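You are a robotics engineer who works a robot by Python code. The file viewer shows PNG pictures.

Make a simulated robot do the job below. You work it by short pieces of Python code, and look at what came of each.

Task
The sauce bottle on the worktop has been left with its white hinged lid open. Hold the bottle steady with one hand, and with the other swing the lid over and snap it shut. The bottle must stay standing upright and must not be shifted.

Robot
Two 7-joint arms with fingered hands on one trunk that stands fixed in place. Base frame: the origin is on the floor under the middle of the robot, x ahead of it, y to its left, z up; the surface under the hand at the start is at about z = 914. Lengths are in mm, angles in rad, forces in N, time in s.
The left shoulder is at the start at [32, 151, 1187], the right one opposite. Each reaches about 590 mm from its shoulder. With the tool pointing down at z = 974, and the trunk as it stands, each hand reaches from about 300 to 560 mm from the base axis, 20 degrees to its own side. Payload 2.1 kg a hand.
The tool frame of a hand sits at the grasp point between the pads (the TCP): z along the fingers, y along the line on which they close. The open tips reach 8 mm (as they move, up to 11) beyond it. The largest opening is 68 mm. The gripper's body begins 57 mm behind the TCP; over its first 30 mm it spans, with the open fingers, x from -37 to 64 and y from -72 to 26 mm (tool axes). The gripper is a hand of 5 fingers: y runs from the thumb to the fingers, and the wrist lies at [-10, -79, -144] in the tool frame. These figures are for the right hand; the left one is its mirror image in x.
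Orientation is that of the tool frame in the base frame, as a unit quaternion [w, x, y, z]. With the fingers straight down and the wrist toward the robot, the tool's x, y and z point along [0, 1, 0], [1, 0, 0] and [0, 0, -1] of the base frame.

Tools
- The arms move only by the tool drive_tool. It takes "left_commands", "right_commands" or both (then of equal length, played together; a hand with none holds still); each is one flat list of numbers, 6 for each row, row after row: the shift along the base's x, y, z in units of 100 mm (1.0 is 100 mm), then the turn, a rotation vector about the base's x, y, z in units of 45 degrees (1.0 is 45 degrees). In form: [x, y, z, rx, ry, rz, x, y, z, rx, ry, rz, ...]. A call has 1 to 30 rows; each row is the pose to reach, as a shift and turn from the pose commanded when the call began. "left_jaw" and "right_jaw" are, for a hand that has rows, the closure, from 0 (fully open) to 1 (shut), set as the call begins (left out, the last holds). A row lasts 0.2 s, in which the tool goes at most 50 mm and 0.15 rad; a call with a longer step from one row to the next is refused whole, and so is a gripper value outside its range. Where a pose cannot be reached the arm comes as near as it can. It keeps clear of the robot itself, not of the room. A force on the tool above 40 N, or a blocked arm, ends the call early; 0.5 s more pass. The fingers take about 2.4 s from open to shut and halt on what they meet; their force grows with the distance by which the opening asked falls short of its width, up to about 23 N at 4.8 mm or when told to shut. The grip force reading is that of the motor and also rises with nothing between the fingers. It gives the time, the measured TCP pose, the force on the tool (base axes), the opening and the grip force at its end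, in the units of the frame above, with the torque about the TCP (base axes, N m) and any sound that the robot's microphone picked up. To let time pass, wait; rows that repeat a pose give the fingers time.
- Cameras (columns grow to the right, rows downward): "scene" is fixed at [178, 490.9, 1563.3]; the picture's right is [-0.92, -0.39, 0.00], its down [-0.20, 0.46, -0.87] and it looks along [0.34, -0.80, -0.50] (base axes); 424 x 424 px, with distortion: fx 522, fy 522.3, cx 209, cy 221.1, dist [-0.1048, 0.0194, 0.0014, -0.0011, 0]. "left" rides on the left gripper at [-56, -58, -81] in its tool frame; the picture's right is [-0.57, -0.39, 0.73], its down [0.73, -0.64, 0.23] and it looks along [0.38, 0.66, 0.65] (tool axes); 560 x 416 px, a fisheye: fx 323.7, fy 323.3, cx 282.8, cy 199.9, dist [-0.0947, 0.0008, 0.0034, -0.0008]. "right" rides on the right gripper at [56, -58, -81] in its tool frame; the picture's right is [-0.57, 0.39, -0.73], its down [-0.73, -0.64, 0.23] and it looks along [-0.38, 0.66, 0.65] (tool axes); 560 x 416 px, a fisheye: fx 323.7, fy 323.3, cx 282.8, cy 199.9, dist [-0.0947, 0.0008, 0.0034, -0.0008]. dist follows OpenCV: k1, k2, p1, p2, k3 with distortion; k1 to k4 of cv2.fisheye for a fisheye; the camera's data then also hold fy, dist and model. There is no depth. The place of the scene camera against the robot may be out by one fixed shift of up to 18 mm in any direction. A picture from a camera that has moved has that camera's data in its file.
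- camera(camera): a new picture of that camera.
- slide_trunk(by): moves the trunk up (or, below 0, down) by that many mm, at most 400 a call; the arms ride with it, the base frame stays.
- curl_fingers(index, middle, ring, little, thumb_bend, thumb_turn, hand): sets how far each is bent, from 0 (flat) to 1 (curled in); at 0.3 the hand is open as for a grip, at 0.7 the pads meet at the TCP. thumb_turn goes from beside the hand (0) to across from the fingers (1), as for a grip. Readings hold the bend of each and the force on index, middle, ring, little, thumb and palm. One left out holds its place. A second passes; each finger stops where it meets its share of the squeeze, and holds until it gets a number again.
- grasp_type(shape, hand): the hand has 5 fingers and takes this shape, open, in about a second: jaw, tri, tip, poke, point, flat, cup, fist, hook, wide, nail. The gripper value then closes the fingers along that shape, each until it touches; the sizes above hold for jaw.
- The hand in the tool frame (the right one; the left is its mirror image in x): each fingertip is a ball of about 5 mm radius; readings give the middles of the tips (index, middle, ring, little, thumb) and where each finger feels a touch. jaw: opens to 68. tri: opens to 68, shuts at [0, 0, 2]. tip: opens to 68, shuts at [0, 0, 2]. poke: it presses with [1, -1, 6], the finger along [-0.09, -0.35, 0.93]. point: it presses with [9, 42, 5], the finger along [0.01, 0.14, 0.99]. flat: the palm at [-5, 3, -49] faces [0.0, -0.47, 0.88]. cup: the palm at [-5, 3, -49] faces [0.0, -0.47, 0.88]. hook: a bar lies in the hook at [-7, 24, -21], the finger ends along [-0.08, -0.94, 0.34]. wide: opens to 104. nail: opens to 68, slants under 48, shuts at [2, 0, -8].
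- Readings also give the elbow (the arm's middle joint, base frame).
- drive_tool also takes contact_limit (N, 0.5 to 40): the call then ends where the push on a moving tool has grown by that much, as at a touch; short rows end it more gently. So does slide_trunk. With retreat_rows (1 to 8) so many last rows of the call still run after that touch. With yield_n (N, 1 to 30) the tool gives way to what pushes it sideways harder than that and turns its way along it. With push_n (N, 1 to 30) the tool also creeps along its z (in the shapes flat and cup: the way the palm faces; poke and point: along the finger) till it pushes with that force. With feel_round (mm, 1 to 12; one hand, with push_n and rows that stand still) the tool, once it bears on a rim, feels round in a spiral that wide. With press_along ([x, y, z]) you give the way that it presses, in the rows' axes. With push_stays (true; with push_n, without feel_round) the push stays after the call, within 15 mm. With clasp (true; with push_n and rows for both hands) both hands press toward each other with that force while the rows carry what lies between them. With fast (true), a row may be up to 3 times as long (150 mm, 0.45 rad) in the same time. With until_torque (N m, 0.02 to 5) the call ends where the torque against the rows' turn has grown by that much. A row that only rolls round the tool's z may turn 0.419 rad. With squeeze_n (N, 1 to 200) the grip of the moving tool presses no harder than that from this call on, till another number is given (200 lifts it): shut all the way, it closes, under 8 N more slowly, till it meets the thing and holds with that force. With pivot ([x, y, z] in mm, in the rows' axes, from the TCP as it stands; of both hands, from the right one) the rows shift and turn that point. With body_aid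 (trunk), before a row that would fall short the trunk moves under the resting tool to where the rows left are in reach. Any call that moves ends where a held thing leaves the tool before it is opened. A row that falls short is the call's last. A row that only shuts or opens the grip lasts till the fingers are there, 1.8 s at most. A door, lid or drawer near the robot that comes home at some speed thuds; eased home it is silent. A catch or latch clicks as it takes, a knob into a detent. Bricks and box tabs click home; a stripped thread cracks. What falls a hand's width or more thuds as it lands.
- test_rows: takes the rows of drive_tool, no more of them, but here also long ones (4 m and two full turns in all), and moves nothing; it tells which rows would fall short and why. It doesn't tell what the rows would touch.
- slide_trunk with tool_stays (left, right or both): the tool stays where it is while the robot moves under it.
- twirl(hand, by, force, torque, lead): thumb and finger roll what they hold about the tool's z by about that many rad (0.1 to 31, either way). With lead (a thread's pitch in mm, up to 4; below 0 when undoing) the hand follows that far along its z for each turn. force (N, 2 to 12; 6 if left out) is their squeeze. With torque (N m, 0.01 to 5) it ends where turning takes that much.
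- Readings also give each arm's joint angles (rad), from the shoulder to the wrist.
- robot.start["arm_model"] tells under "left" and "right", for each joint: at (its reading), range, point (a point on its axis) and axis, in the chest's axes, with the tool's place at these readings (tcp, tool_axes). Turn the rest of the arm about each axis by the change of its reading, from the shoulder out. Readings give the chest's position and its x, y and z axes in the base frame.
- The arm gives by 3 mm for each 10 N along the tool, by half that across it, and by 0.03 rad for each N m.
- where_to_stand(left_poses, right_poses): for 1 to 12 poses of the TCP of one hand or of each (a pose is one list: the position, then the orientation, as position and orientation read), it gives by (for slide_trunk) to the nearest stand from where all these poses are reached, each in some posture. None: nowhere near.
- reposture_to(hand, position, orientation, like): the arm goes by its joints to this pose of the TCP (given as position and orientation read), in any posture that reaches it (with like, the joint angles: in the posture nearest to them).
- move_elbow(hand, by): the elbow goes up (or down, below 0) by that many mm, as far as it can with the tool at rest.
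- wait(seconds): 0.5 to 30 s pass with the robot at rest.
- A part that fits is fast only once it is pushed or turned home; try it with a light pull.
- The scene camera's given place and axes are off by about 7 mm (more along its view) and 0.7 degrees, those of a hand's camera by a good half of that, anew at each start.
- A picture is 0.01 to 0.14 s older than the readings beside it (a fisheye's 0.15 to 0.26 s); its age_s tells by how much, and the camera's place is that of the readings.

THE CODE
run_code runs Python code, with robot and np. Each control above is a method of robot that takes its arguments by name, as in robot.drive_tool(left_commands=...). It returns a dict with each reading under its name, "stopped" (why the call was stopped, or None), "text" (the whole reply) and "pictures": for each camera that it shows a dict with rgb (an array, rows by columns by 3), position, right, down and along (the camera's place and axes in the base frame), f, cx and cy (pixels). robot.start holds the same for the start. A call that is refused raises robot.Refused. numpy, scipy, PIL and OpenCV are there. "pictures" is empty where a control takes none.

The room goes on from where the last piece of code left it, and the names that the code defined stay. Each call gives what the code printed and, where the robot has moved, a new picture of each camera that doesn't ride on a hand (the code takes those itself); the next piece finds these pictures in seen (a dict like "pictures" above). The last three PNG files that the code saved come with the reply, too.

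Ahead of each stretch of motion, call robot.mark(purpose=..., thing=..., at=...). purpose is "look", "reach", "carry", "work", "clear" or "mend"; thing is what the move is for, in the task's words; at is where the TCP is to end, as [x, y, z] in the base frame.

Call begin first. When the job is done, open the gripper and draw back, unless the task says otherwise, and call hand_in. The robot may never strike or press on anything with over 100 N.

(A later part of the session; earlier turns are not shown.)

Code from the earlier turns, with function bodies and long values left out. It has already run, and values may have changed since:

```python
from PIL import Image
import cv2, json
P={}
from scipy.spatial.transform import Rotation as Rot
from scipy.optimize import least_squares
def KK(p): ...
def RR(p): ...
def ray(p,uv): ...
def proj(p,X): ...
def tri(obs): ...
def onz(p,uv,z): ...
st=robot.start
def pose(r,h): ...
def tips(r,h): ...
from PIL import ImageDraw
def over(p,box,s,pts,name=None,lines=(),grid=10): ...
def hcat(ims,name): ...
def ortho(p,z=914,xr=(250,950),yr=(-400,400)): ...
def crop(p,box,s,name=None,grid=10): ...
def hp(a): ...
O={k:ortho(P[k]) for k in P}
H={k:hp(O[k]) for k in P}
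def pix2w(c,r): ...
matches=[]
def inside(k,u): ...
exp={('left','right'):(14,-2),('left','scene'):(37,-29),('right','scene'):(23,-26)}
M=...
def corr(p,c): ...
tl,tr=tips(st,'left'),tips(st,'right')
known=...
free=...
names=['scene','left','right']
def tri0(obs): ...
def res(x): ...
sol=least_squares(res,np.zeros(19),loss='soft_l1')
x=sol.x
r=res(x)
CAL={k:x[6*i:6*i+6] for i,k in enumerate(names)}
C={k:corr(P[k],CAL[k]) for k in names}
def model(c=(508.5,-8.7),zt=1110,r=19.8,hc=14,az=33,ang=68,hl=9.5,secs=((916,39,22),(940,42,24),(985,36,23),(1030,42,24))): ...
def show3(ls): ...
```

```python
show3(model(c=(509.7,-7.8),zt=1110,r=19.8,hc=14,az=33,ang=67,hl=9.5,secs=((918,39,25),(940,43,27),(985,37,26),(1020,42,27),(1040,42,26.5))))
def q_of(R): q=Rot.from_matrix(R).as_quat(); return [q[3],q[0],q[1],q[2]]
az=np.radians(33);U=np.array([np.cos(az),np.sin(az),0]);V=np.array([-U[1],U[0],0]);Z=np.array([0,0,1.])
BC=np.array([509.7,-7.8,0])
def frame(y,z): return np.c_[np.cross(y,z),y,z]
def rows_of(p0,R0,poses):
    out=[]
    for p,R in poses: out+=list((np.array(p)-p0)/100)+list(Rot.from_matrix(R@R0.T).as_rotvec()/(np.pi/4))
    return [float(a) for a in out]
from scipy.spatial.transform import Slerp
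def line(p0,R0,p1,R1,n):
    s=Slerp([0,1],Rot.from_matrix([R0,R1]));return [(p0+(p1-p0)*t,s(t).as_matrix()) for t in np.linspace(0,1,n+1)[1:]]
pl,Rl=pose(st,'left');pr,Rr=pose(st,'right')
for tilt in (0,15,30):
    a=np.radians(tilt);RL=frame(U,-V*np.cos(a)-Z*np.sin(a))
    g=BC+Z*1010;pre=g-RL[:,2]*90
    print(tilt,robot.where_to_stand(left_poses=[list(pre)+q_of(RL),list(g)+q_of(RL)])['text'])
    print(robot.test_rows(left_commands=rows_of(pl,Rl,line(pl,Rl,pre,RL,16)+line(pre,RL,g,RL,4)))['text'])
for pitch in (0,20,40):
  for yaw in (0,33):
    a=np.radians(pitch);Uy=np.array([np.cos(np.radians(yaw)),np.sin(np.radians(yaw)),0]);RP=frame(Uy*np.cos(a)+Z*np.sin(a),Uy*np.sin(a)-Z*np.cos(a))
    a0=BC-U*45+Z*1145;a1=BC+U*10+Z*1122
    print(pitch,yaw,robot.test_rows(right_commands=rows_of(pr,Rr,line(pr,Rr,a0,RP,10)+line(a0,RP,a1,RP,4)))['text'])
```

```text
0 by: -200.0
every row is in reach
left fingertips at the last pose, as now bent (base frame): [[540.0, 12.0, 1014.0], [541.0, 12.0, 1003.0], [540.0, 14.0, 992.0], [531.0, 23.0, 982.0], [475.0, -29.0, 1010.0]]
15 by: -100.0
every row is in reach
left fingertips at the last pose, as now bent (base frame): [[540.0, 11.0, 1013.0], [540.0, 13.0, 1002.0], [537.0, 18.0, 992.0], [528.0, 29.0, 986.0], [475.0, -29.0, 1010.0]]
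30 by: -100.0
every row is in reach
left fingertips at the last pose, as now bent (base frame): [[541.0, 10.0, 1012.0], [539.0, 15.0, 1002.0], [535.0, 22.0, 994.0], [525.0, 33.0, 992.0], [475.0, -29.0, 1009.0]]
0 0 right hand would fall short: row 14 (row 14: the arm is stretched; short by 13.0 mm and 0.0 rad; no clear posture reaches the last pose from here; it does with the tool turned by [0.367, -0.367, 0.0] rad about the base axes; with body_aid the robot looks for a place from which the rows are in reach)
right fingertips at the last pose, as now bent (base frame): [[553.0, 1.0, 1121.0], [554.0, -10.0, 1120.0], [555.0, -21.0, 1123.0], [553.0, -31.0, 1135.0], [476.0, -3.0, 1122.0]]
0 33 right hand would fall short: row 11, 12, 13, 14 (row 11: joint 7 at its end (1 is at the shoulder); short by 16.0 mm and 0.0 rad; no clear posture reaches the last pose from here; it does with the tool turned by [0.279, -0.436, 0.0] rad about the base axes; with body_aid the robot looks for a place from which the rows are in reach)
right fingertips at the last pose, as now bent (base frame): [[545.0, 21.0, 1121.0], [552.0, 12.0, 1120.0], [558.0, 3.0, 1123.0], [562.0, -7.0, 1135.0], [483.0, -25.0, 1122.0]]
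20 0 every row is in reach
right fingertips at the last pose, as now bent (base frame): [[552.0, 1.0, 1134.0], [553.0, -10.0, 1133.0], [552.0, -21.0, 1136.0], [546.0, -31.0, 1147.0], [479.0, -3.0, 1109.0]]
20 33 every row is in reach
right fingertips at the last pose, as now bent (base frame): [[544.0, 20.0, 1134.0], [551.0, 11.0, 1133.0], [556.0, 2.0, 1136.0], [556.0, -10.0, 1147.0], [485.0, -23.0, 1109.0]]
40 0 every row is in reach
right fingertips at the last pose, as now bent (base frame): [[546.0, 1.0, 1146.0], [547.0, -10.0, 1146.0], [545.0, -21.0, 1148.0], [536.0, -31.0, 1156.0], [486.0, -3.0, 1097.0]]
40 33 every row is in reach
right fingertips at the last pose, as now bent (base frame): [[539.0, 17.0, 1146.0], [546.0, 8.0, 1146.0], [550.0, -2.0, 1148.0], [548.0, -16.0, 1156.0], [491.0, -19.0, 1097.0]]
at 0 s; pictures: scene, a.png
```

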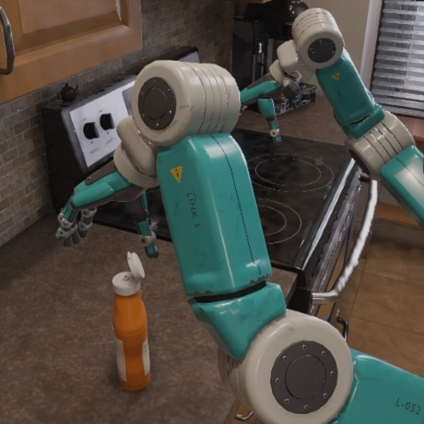

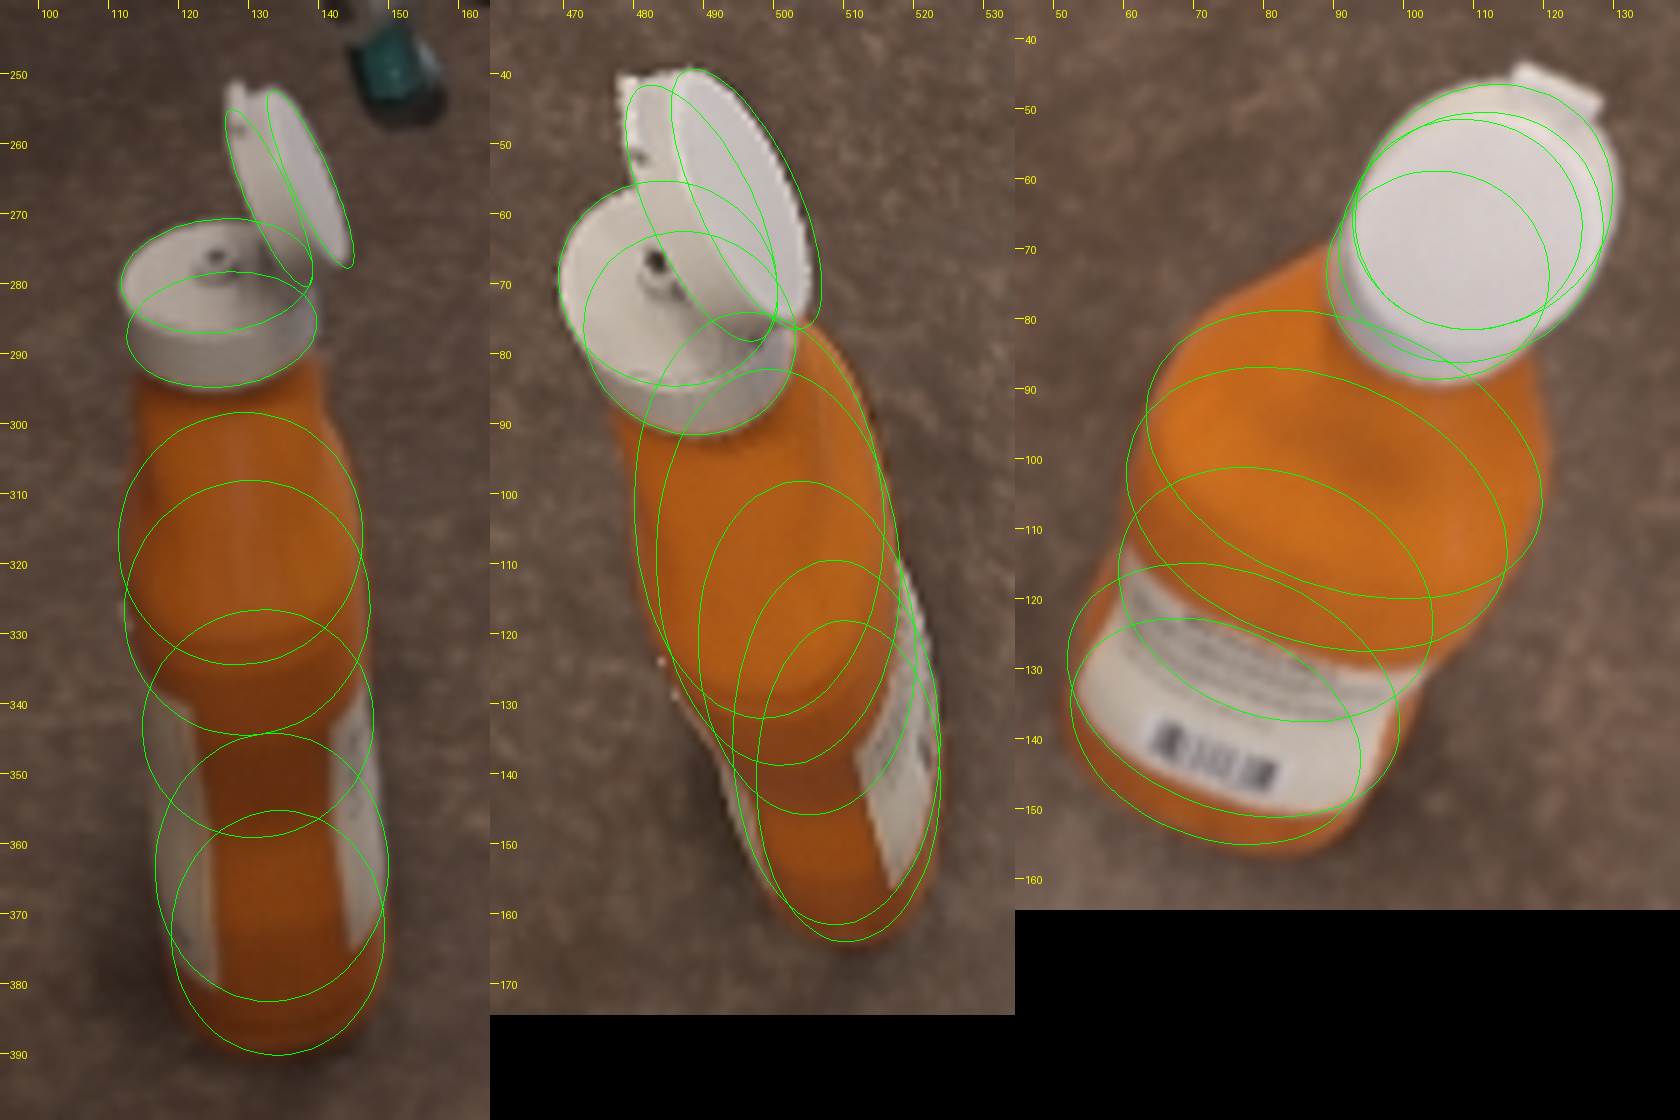

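```python
a=np.radians(8);RL=frame(U,-V*np.cos(a)-Z*np.sin(a))
G=BC+V*3+Z*1000;PRE=G-RL[:,2]*65
a=np.radians(28);RP=frame(U*np.cos(a)+Z*np.sin(a),U*np.sin(a)-Z*np.cos(a))
RPRE=BC-U*62+Z*1162
def ease(t): return t*t*(3-2*t)
def bez(p0,R0,pc,p1,R1,n,rot_end=1.0):
    s=Slerp([0,1],Rot.from_matrix([R0,R1]));o=[]
    for t0 in np.linspace(0,1,n+1)[1:]:
        t=ease(t0);o.append(((1-t)**2*p0+2*t*(1-t)*pc+t*t*p1,s(ease(min(1,t0/rot_end))).as_matrix()))
    return o
Lp=bez(pl,Rl,PRE-RL[:,2]*80+Z*40,PRE,RL,20,.95)
Rp=bez(pr,Rr,RPRE-U*55+Z*30,RPRE,RP,20,.95)
print(robot.test_rows(left_commands=rows_of(pl,Rl,Lp+line(PRE,RL,G,RL,3)+[(G,RL)]*3),right_commands=rows_of(pr,Rr,Rp+[(RPRE,RP)]*3+line(RPRE,RP,BC+U*15+Z*1110,RP,3)))['text'])
def brief(r,hs=('left','right')):
    print('stopped',r['stopped'],'t',r['time_s'])
    for h in hs:
        for k in r:
            if k.startswith(h+'_'): print(' ',k,r[k])
    for k in r:
        if not k.startswith(('left_','right_')) and k not in('text','pictures','stopped','time_s','chest axes'): print(' ',k,r[k])
t=robot.test_rows(left_commands=rows_of(pl,Rl,Lp),right_commands=rows_of(pr,Rr,Rp))['text']
if 'every row is in reach' in t:
    robot.mark(purpose='reach',thing='white hinged lid',at=[float(v) for v in RPRE])
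    r=robot.grasp_type(shape='poke',hand='right')
    robot.mark(purpose='reach',thing='sauce bottle',at=[float(v) for v in G])
    r=robot.drive_tool(left_commands=rows_of(pl,Rl,Lp),right_commands=rows_of(pr,Rr,Rp))
    brief(r)
def shot(k):
    p=robot.camera(camera=k)['pictures'][k];return corr(p,CAL[k])
MOD=dict(c=(509.7,-7.8),zt=1110,r=19.8,hc=14,az=33,ang=67,hl=9.5,secs=((918,39,25),(940,43,27),(985,37,26),(1020,42,27),(1040,42,26.5)))
C1={k:shot(k) for k in names}
over(C1['left'],(0,0,560,416),2,tips(r,'left'),'a.png',model(**MOD),grid=40)
over(C1['right'],(0,0,560,416),2,tips(r,'right'),'b.png',model(**MOD),grid=40)
```

```text
every row is in reach
left fingertips at the last pose, as now bent (base frame): [[539.0, 14.0, 1004.0], [539.0, 15.0, 992.0], [537.0, 19.0, 982.0], [528.0, 29.0, 974.0], [473.0, -27.0, 1000.0]]
right fingertips at the last pose, as now bent (base frame): [[546.0, 22.0, 1127.0], [553.0, 13.0, 1127.0], [558.0, 3.0, 1129.0], [558.0, -9.0, 1139.0], [491.0, -19.0, 1092.0]]
stopped None t 6.7
  left_position [469.4, 49.1, 1008.9]
  left_orientation [0.575, 0.359, 0.666, -0.312]
  left_ft_force [0.0, -0.3, -0.9]
  left_torque [0.01, -0.03, -0.02]
  left_width 67.8
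  left_gripper_force 0.1
  left_shape jaw
  left_bend [0.3, 0.3, 0.3, 0.3, 0.3, 0.97]
  left_finger forces [0.0, 0.0, 0.0, 0.0, 0.0, 0.0]
  left_fingertips [[-4.1, 38.2, 1.6], [7.1, 38.6, 2.7], [17.7, 39.3, 0.2], [28.6, 37.2, -12.7], [0.4, -38.1, 1.6]]
  left_joint angles [0.447, 0.305, -0.468, 1.569, 0.101, -0.347, 1.822]
  left_elbow [134.4, 204.6, 1000.5]
  right_position [455.6, -43.5, 1162.9]
  right_orientation [0.114, 0.462, 0.854, 0.212]
  right_ft_force [0.4, -0.3, -0.5]
  right_torque [0.01, -0.03, 0.0]
  right_width 0.0
  right_gripper_force 0.1
  right_shape poke
  right_bend [0.71, 0.93, 0.95, 0.96, 1.0, 1.0]
  right_finger forces [0.0, 0.0, 0.1, 0.1, 0.0, 0.0]
  right_fingertips [[2.1, -2.4, 0.6], [-6.0, -2.4, -31.5], [-16.1, -4.6, -36.6], [-25.0, -6.1, -40.8], [5.1, -4.7, -27.5]]
  right_joint angles [1.497, 0.663, -1.093, 1.698, -2.107, 0.937, -2.656]
  right_elbow [222.2, -265.5, 1175.5]
  left joints allow a turn about the tool's z of [1.396, -2.443]
  right joints allow a turn about the tool's z of [2.443, -0.175]
  trunk travel left (down, up) [-427.0, 477.0]
  chest position [16.8, 1.4, 1187.4]
at 7 s; pictures: scene, a.png, b.png
```

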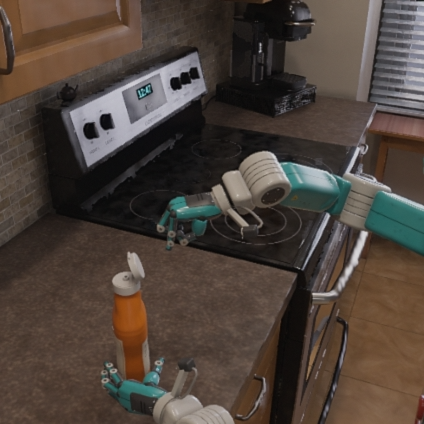

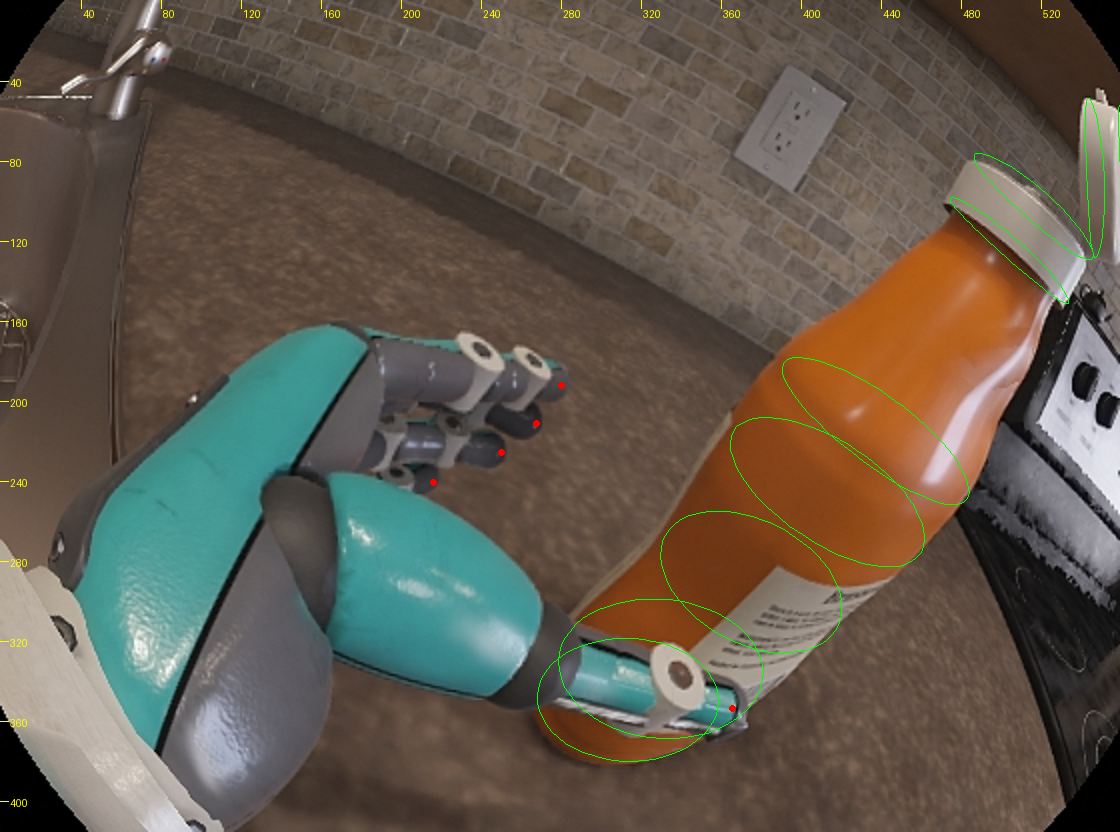

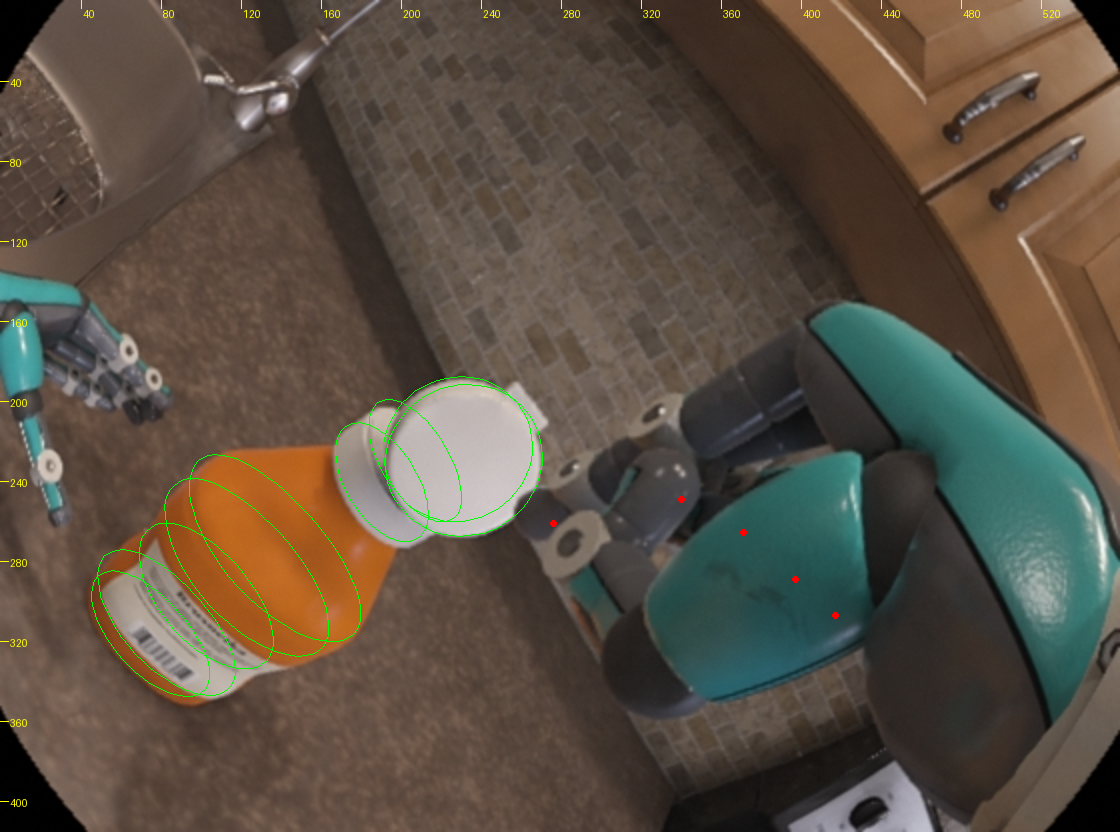

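```python
def uvz(X): d=np.array(X)-BC; return np.array([d@U,d@V,d@Z]).T.round(1)
for h,off in(('left',[-56,-58,-81]),('right',[56,-58,-81])):
    p=robot.camera(camera=h)['pictures'][h];t,R=pose(r,h);t0,R0=pose(st,h)
    print(h,'start cam-derived',P[h]['position']-R0@off,t0,'now',p['position']-R@off,t)
print(PRE,RPRE)
print(uvz(tips(r,'left')),uvz(tips(r,'right')))
hcat([over(C1['scene'],(105,190,215,300),7,tips(r,'right'),lines=model(**MOD)),over(C1['scene'],(90,320,200,420),7,tips(r,'left'),lines=model(**MOD))],'a.png')
hcat([over(C1['right'],(0,150,110,280),6,tips(r,'left')),over(C1['left'],(460,30,560,170),6,[],lines=model(**MOD))],'b.png')
```

```text
left start cam-derived [ 395.57063119  172.3        1308.13625088] [ 397.2  172.3 1309.3] now [ 468.04417926   50.77564349 1007.931535  ] [ 469.4   49.1 1008.9]
right start cam-derived [ 380.62662026 -166.2782572  1296.79756127] [ 381.8 -165.3 1295.8] now [ 455.90695513  -42.83241731 1161.5059958 ] [ 455.6  -43.5 1162.9]
[ 473.00907095   48.69907614 1009.04625156] [ 457.70242479  -41.56762017 1162.        ]
[[  35.4   67.6 1012.6]
 [  35.8   68.2 1001.4]
 [  36.4   72.2  991.2]
 [  34.3   86.5  982.3]
 [ -40.9   68.  1008.4]] [[ -66.7    1.6 1161.3]
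 [ -81.6   -6.6 1189.6]
 [ -85.9  -16.7 1193.1]
 [ -89.2  -25.6 1196.1]
 [ -81.8    4.5 1185. ]]
at 7 s; pictures: a.png, b.png
```

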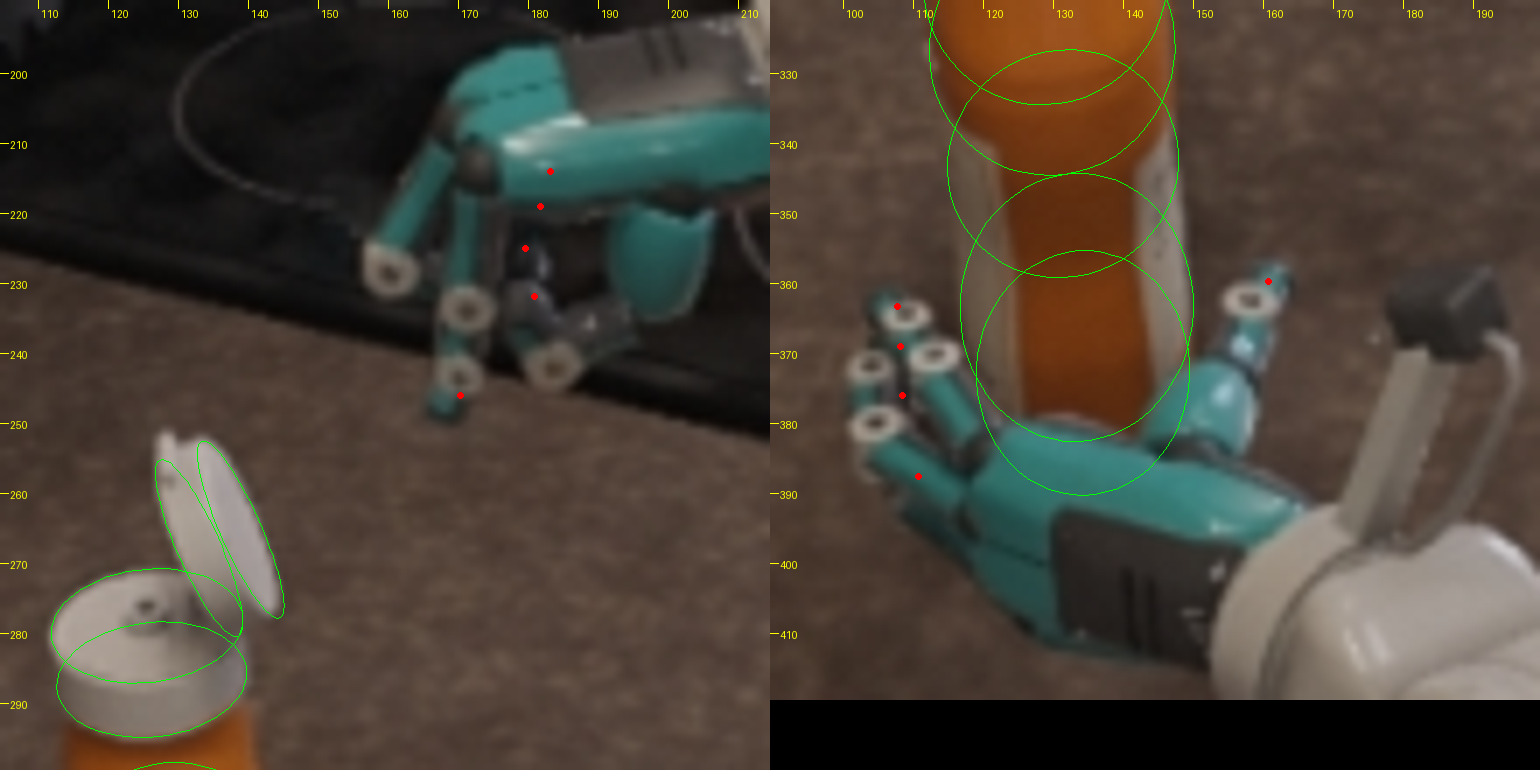

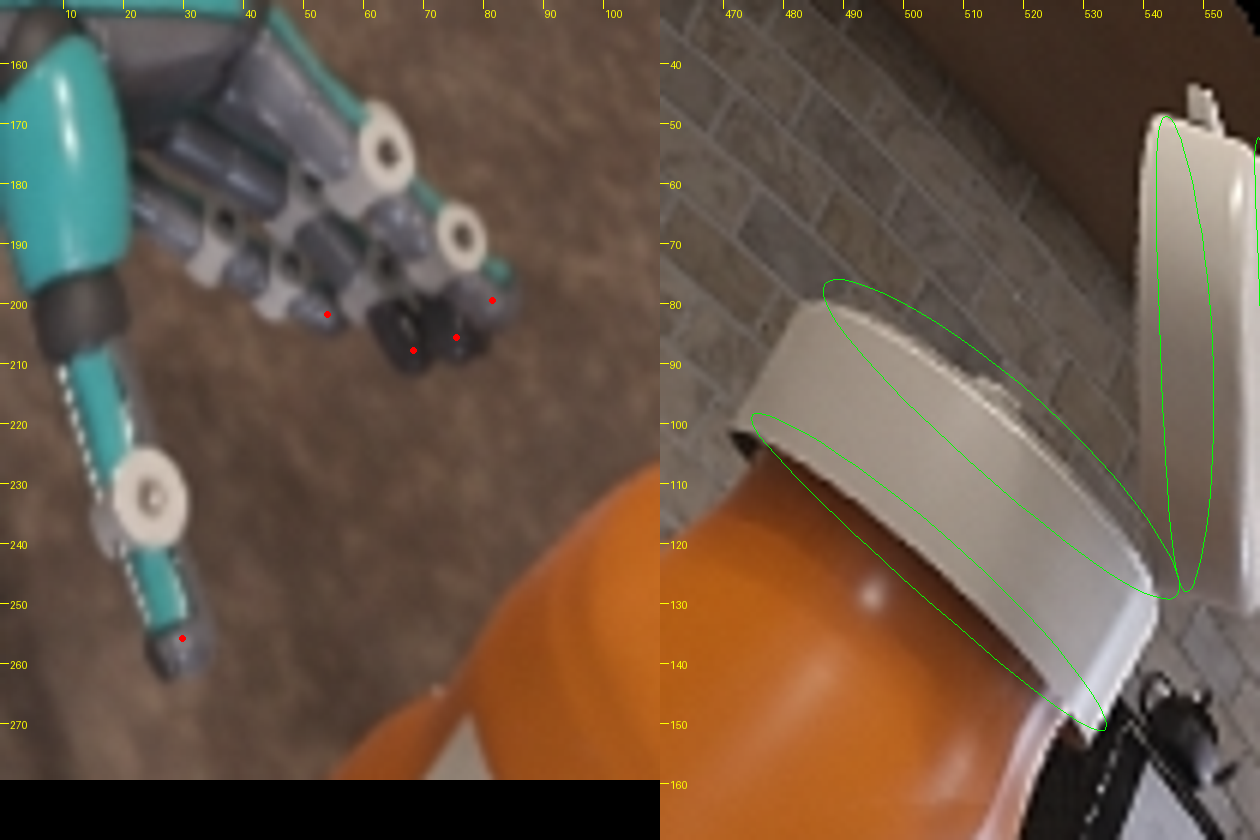

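```python
t,R=pose(r,'left');G=BC+V*4+Z*1000;d=G-t
du=(d@U)*U;rest=d-du
rows=[]
for f,fu in zip([.1,.26,.44,.62,.8,.93,1],[.5,1,1,1,1,1,1]): rows+=list((rest*f+du*fu)/100)+[0,0,0]
robot.mark(purpose='reach',thing='sauce bottle',at=[float(v) for v in G])
r=robot.drive_tool(left_commands=[float(v) for v in rows],contact_limit=3)
brief(r,('left',));print(uvz(tips(r,'left')))
tt=uvz(tips(r,'left'))
if r['stopped'] is None and abs(tt[0,0]+tt[4,0])/2<2.5:
    robot.mark(purpose='work',thing='sauce bottle',at=[float(v) for v in G])
    r=robot.drive_tool(left_commands=[0]*6,left_jaw=1,squeeze_n=10)
    brief(r,('left',));print(uvz(tips(r,'left')))
C2={k:shot(k) for k in names}
over(C2['scene'],(80,230,210,410),5,tips(r,'left'),'a.png',model(**MOD))
over(C2['right'],(0,150,320,400),3,tips(r,'left'),'b.png',model(**MOD),grid=40)
over(C2['left'],(0,0,560,416),2,[],'c.png',grid=40)
```

```text
stopped None t 9.8
  left_position [508.6, -4.6, 999.6]
  left_orientation [0.575, 0.359, 0.666, -0.312]
  left_ft_force [-0.5, 0.4, 0.0]
  left_torque [-0.02, -0.02, -0.01]
  left_width 67.8
  left_gripper_force 0.1
  left_shape jaw
  left_bend [0.3, 0.3, 0.3, 0.3, 0.3, 0.97]
  left_finger forces [0.0, 0.0, 0.0, 0.0, 0.0, 0.0]
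  left_fingertips [[-4.1, 38.2, 1.6], [7.1, 38.6, 2.7], [17.7, 39.3, 0.2], [28.6, 37.2, -12.7], [0.4, -38.1, 1.6]]
  left_joint angles [0.623, 0.028, -0.45, 1.166, -0.016, -0.225, 1.761]
  left_elbow [169.4, 144.8, 1013.1]
  left joints allow a turn about the tool's z of [0.698, -1.745]
  trunk travel left (down, up) [-427.0, 477.0]
  chest position [18.0, -1.0, 1188.2]
[[  39.     1.2 1003.3]
 [  39.4    1.8  992.1]
 [  40.1    5.8  981.9]
 [  37.9   20.1  973. ]
 [ -37.3    1.6  999.1]]
stopped None t 11.5
  left_position [508.3, -4.5, 999.5]
  left_orientation [0.575, 0.36, 0.665, -0.312]
  left_ft_force [-0.2, -0.2, 0.0]
  left_mean force [-0.1, -0.03, -0.16]
  left_torque [0.03, 0.03, -0.02]
  left_width 43.9
  left_gripper_force 9.9
  left_shape jaw
  left_bend [0.45, 0.45, 0.45, 0.48, 0.44, 0.99]
  left_finger forces [4.8, 2.4, 1.1, 0.9, 9.5, 0.1]
  left_fingertips [[-4.5, 26.5, 3.3], [6.6, 26.0, 3.3], [18.0, 26.6, -1.3], [28.4, 25.1, -7.4], [0.3, -28.7, 2.2]]
  left_touch [[-3.9, 23.7, 2.3], [7.0, 23.3, 2.4], [18.0, 23.4, -0.4], [27.8, 21.8, -7.3], [-0.8, -25.5, 1.7]]
  left_joint angles [0.623, 0.03, -0.45, 1.166, -0.016, -0.223, 1.761]
  left_elbow [169.4, 144.8, 1013.1]
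  left joints allow a turn about the tool's z of [0.698, -1.745]
  trunk travel left (down, up) [-427.0, 477.0]
  chest position [17.7, -1.0, 1188.2]
[[ 2.7100e+01 -3.0000e-01  1.0035e+03]
 [ 2.6600e+01  1.3000e+00  9.9250e+02]
 [ 2.7200e+01  7.5000e+00  9.8180e+02]
 [ 2.5700e+01  1.5000e+01  9.7240e+02]
 [-2.8100e+01  1.3000e+00  9.9890e+02]]
at 12 s; pictures: scene, a.png, b.png, c.png
```

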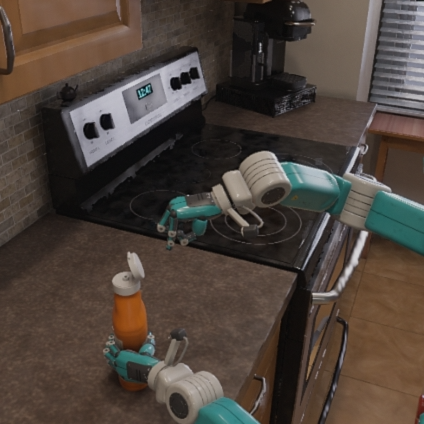

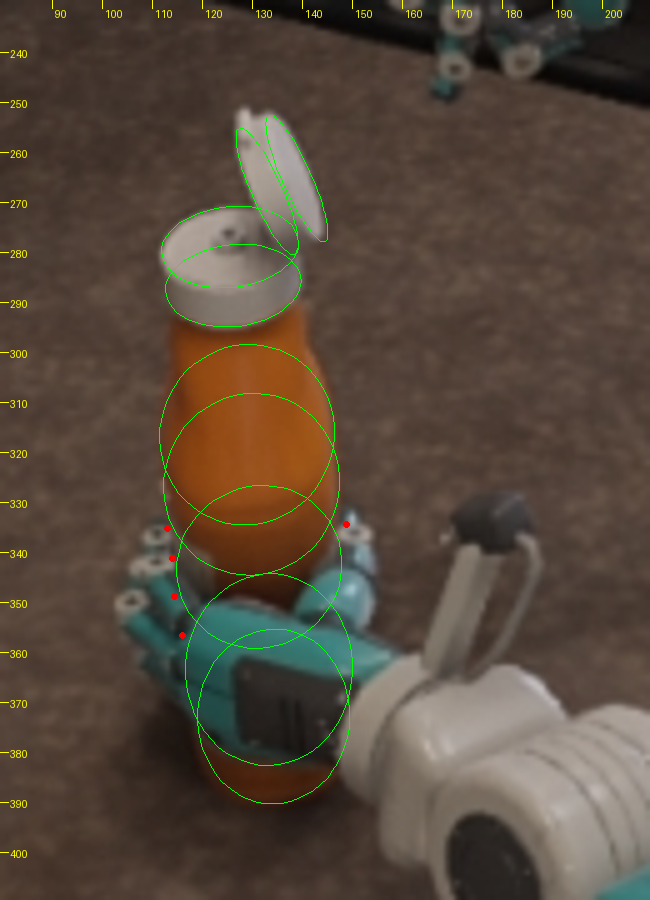

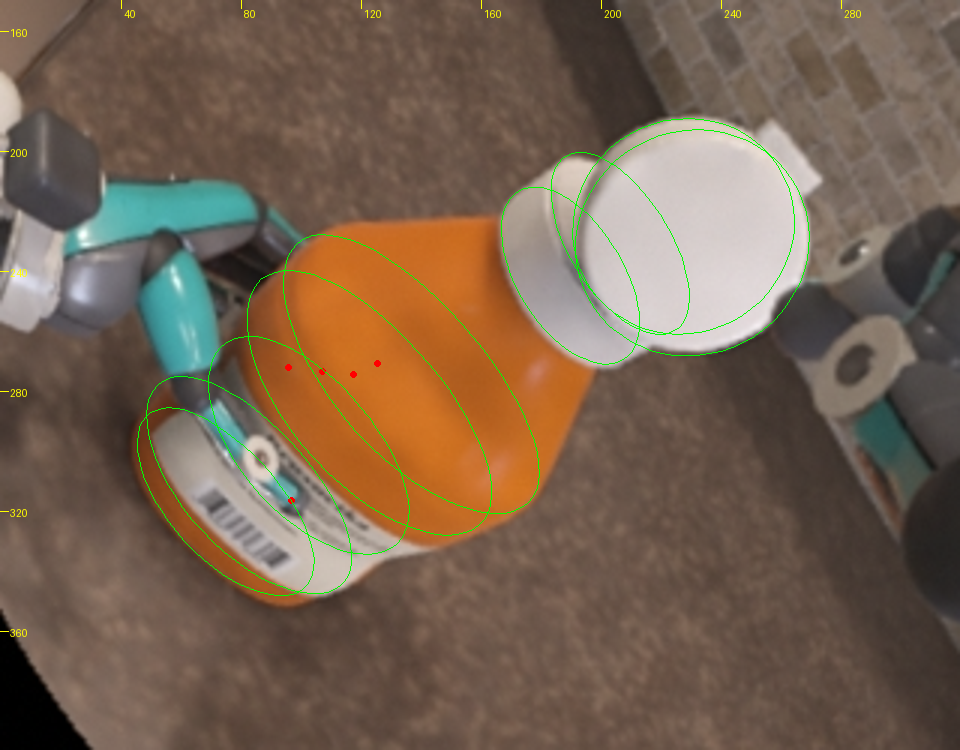

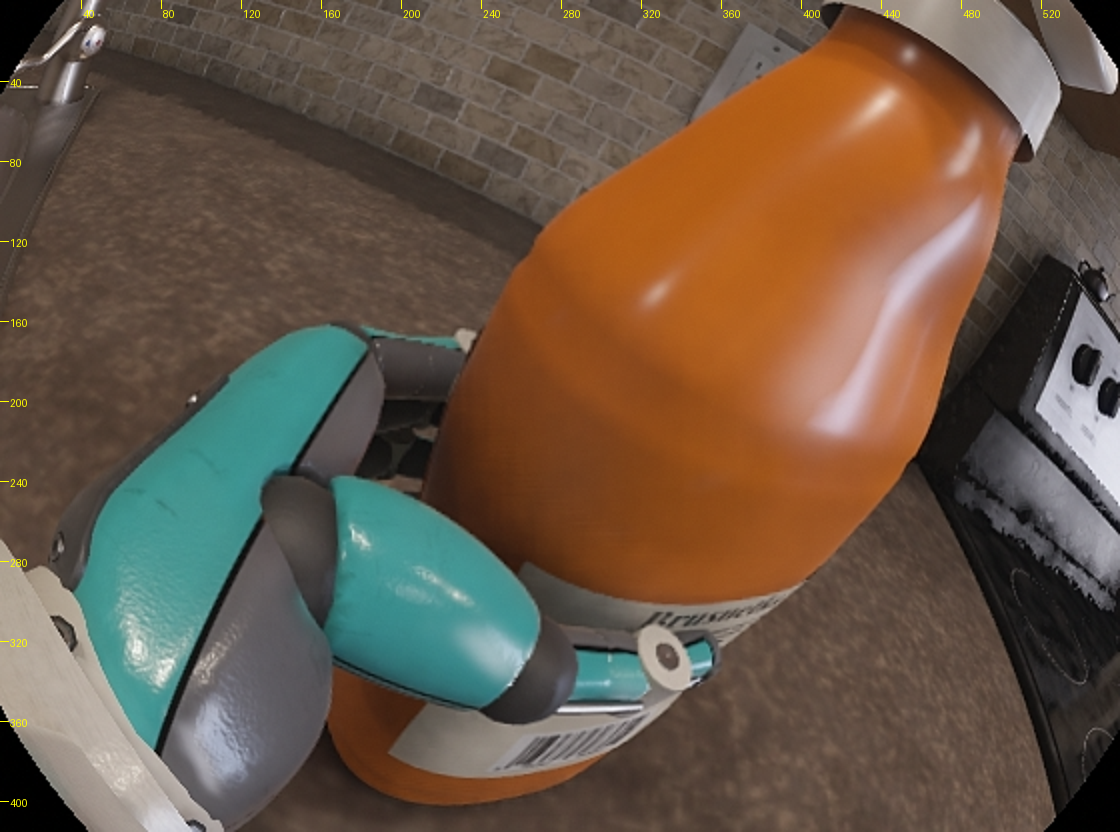

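```python
print('knuckle',uvz(tri0([(C2['scene'],(183.5,242.3)),(C2['right'],(285,271))])),'tip',uvz(tri0([(C2['scene'],(168.3,247)),(C2['right'],(273,259))])))
tR,RRn=pose(r,'right');tipoff=np.array([2,-1.2,1.6])
tip0=tR+RRn@tipoff;print(uvz(tip0))
def ballc(deg,s=30):
    a=np.radians(deg);return BC+U*(-19.5+s*np.cos(a)-14.5*np.sin(a))+Z*(1109.5+s*np.sin(a)+14.5*np.cos(a))
dR=Rot.from_rotvec(Z*np.radians(-8))*Rot.from_rotvec(V*np.radians(8))
b0=ballc(70)
path=[tip0+(b0-tip0)*f for f in np.linspace(0,1,10)[1:]]+[ballc(a) for a in (62,54,46,38,30,23,17,12,8,5,2,0)]
poses=[]
for i,p in enumerate(path):
    Ri=Rot.from_rotvec(dR.as_rotvec()*min(1,(i+1)/14)).as_matrix()@RRn
    poses.append((p-Ri@tipoff,Ri))
print(poses[-1][1][:,2])
rows=rows_of(tR,RRn,poses)
t=robot.test_rows(right_commands=rows)['text'];print(t)
if 'every row is in reach' in t:
    robot.mark(purpose='work',thing='white hinged lid',at=[float(v) for v in poses[-1][0]])
    r=robot.drive_tool(right_commands=rows,contact_limit=4)
    brief(r);print(uvz(tips(r,'right')));print(r['text'][:300])
C3={k:shot(k) for k in names}
MODC=dict(MOD,ang=0)
over(C3['scene'],(80,210,210,400),5,tips(r,'right'),'a.png',model(**MODC))
over(C3['right'],(120,130,440,416),3,tips(r,'right'),'b.png',grid=40)
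over(C3['left'],(0,0,560,416),2,[],'c.png',grid=40)
```

```text
knuckle [ -84.8    8.6 1170.2] tip [ -63.9    1.2 1159.8]
[ -65.9    3.5 1159.9]
[ 0.30658983  0.14583312 -0.94060373]
every row is in reach
right fingertips at the last pose, as now bent (base frame): [[519.0, -3.0, 1125.0], [512.0, -15.0, 1155.0], [513.0, -27.0, 1160.0], [514.0, -35.0, 1163.0], [508.0, -5.0, 1151.0]]
stopped None t 16.8
  left_position [508.6, -4.3, 999.7]
  left_orientation [0.576, 0.36, 0.665, -0.311]
  left_ft_force [-0.6, -0.6, 0.3]
  left_torque [0.05, 0.0, -0.01]
  left_width 44.5
  left_gripper_force 9.9
  left_shape jaw
  left_bend [0.45, 0.45, 0.46, 0.49, 0.44, 0.99]
  left_finger forces [4.3, 2.0, 1.1, 1.4, 9.5, 0.0]
  left_fingertips [[-3.5, 24.6, 3.2], [6.6, 26.0, 3.3], [18.0, 26.6, -1.3], [28.4, 24.6, -8.2], [0.3, -28.7, 2.2]]
  left_touch [[-4.5, 22.9, 2.9], [7.4, 22.4, 3.1], [17.8, 22.0, 0.2], [27.8, 21.0, -8.2], [-0.1, -25.3, 1.7]]
  left_joint angles [0.623, 0.028, -0.449, 1.168, -0.017, -0.223, 1.761]
  left_elbow [169.4, 144.8, 1013.1]
  right_position [521.0, -4.7, 1126.9]
  right_orientation [0.091, 0.528, 0.832, 0.147]
  right_ft_force [-0.5, 0.2, 0.3]
  right_torque [0.04, 0.01, -0.01]
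  right_width 0.0
  right_gripper_force 0.0
  right_shape poke
  right_bend [0.71, 0.93, 0.95, 0.96, 1.0, 1.0]
  right_finger forces [0.0, 0.0, 0.1, 0.0, 0.1, 0.0]
  right_fingertips [[2.1, -2.4, 0.6], [-6.0, -2.4, -31.5], [-16.1, -4.6, -36.6], [-25.0, -6.1, -40.8], [5.1, -4.7, -27.5]]
  right_joint angles [1.574, 0.251, -1.197, 1.056, -2.14, 0.915, -2.747]
  right_elbow [249.2, -182.5, 1186.0]
  right joints allow a turn about the tool's z of [1.047, 0.0]
  trunk travel left (down, up) [-427.0, 477.0]
  chest position [18.3, -0.6, 1188.2]
  heard click
[[   9.4   -1.2 1125.5]
 [  -2.5   -7.9 1155.7]
 [  -7.7  -17.4 1159.7]
 [ -11.7  -25.8 1163.1]
 [  -1.8    3.3 1151.2]]
time_s: 16.8
left_position: [508.6, -4.3, 999.7]
left_orientation: [0.576, 0.36, 0.665, -0.311]
left_ft_force: [-0.6, -0.6, 0.3]
left_torque: [0.05, 0.0, -0.01]
left_width: 44.5
left_gripper_force: 9.9
left_shape: jaw
left_bend: [0.45, 0.45, 0.46, 0.49, 0.44, 0.99]
left_finger forces: [4.3, 2.0, 1.1
at 17 s; pictures: scene, a.png, b.png, c.png
```

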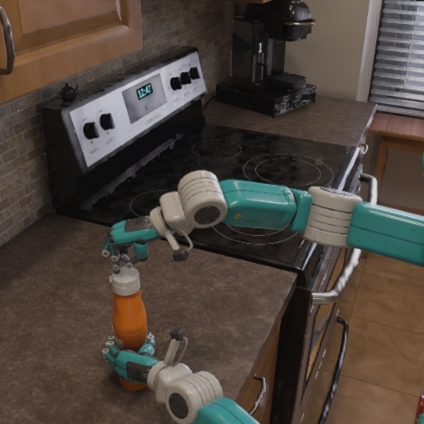

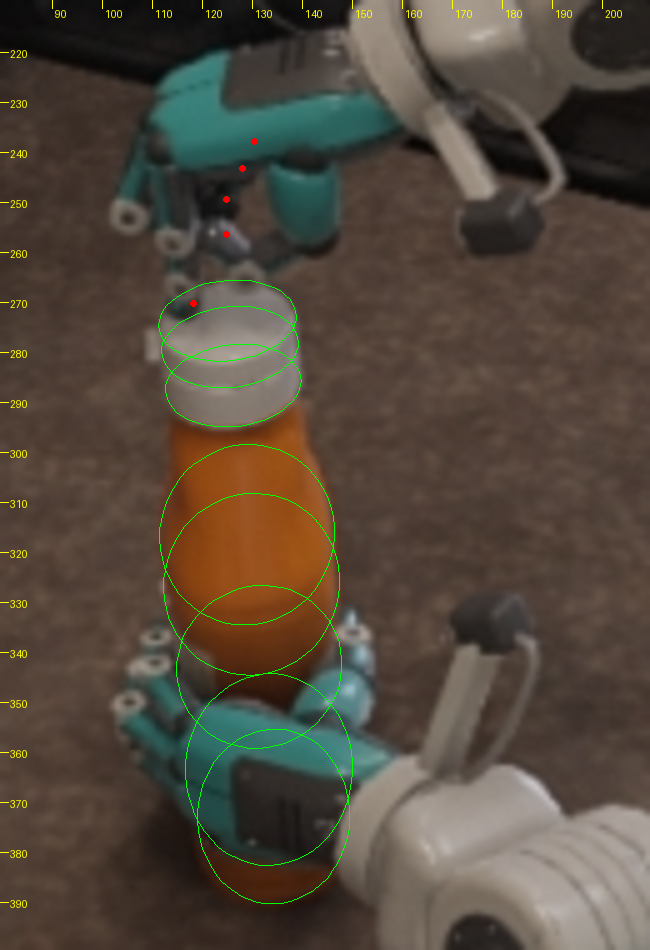

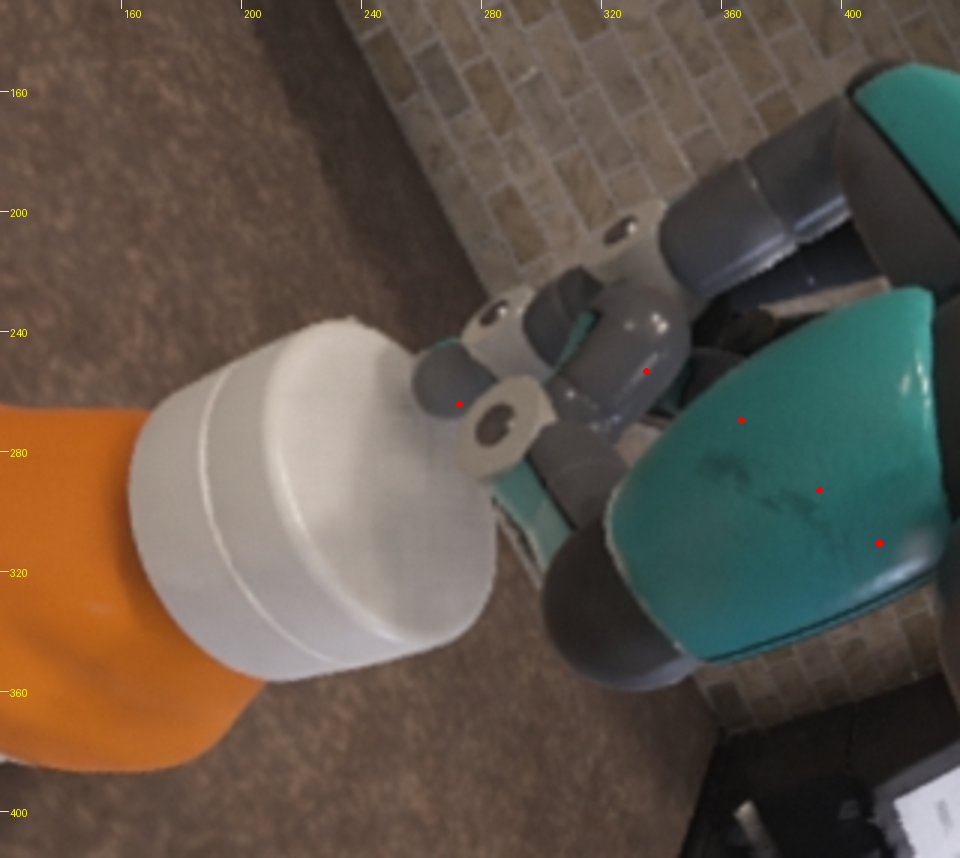

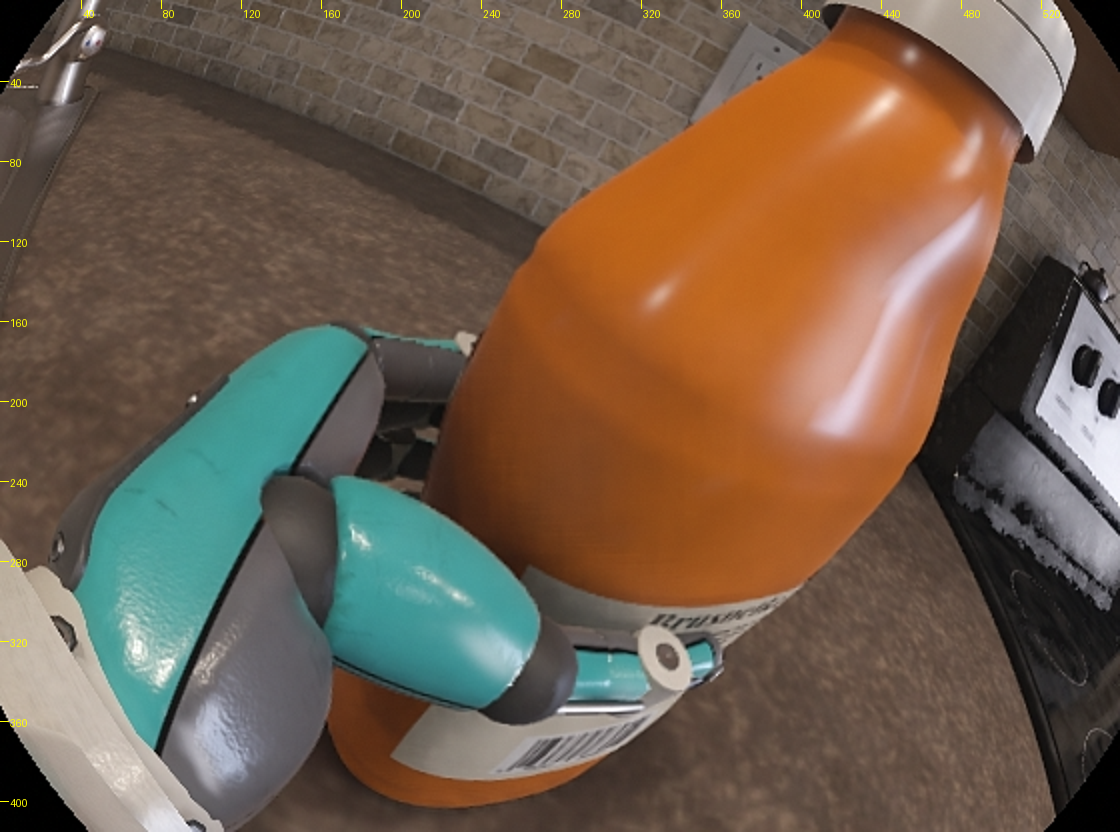

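```python
def avg(k,n=5):
    ps=[shot(k) for _ in range(n)];q=dict(ps[0]);q['rgb']=np.mean([p['rgb'] for p in ps],0).astype(np.uint8);return q
A3={k:avg(k) for k in names}
crop(A3['right'],(150,220,300,370),7,'a.png');crop(A3['left'],(400,0,560,100),7,'b.png');crop(A3['scene'],(100,250,150,305),16,'c.png')
```

```text
at 17 s; pictures: a.png, b.png, c.png
```

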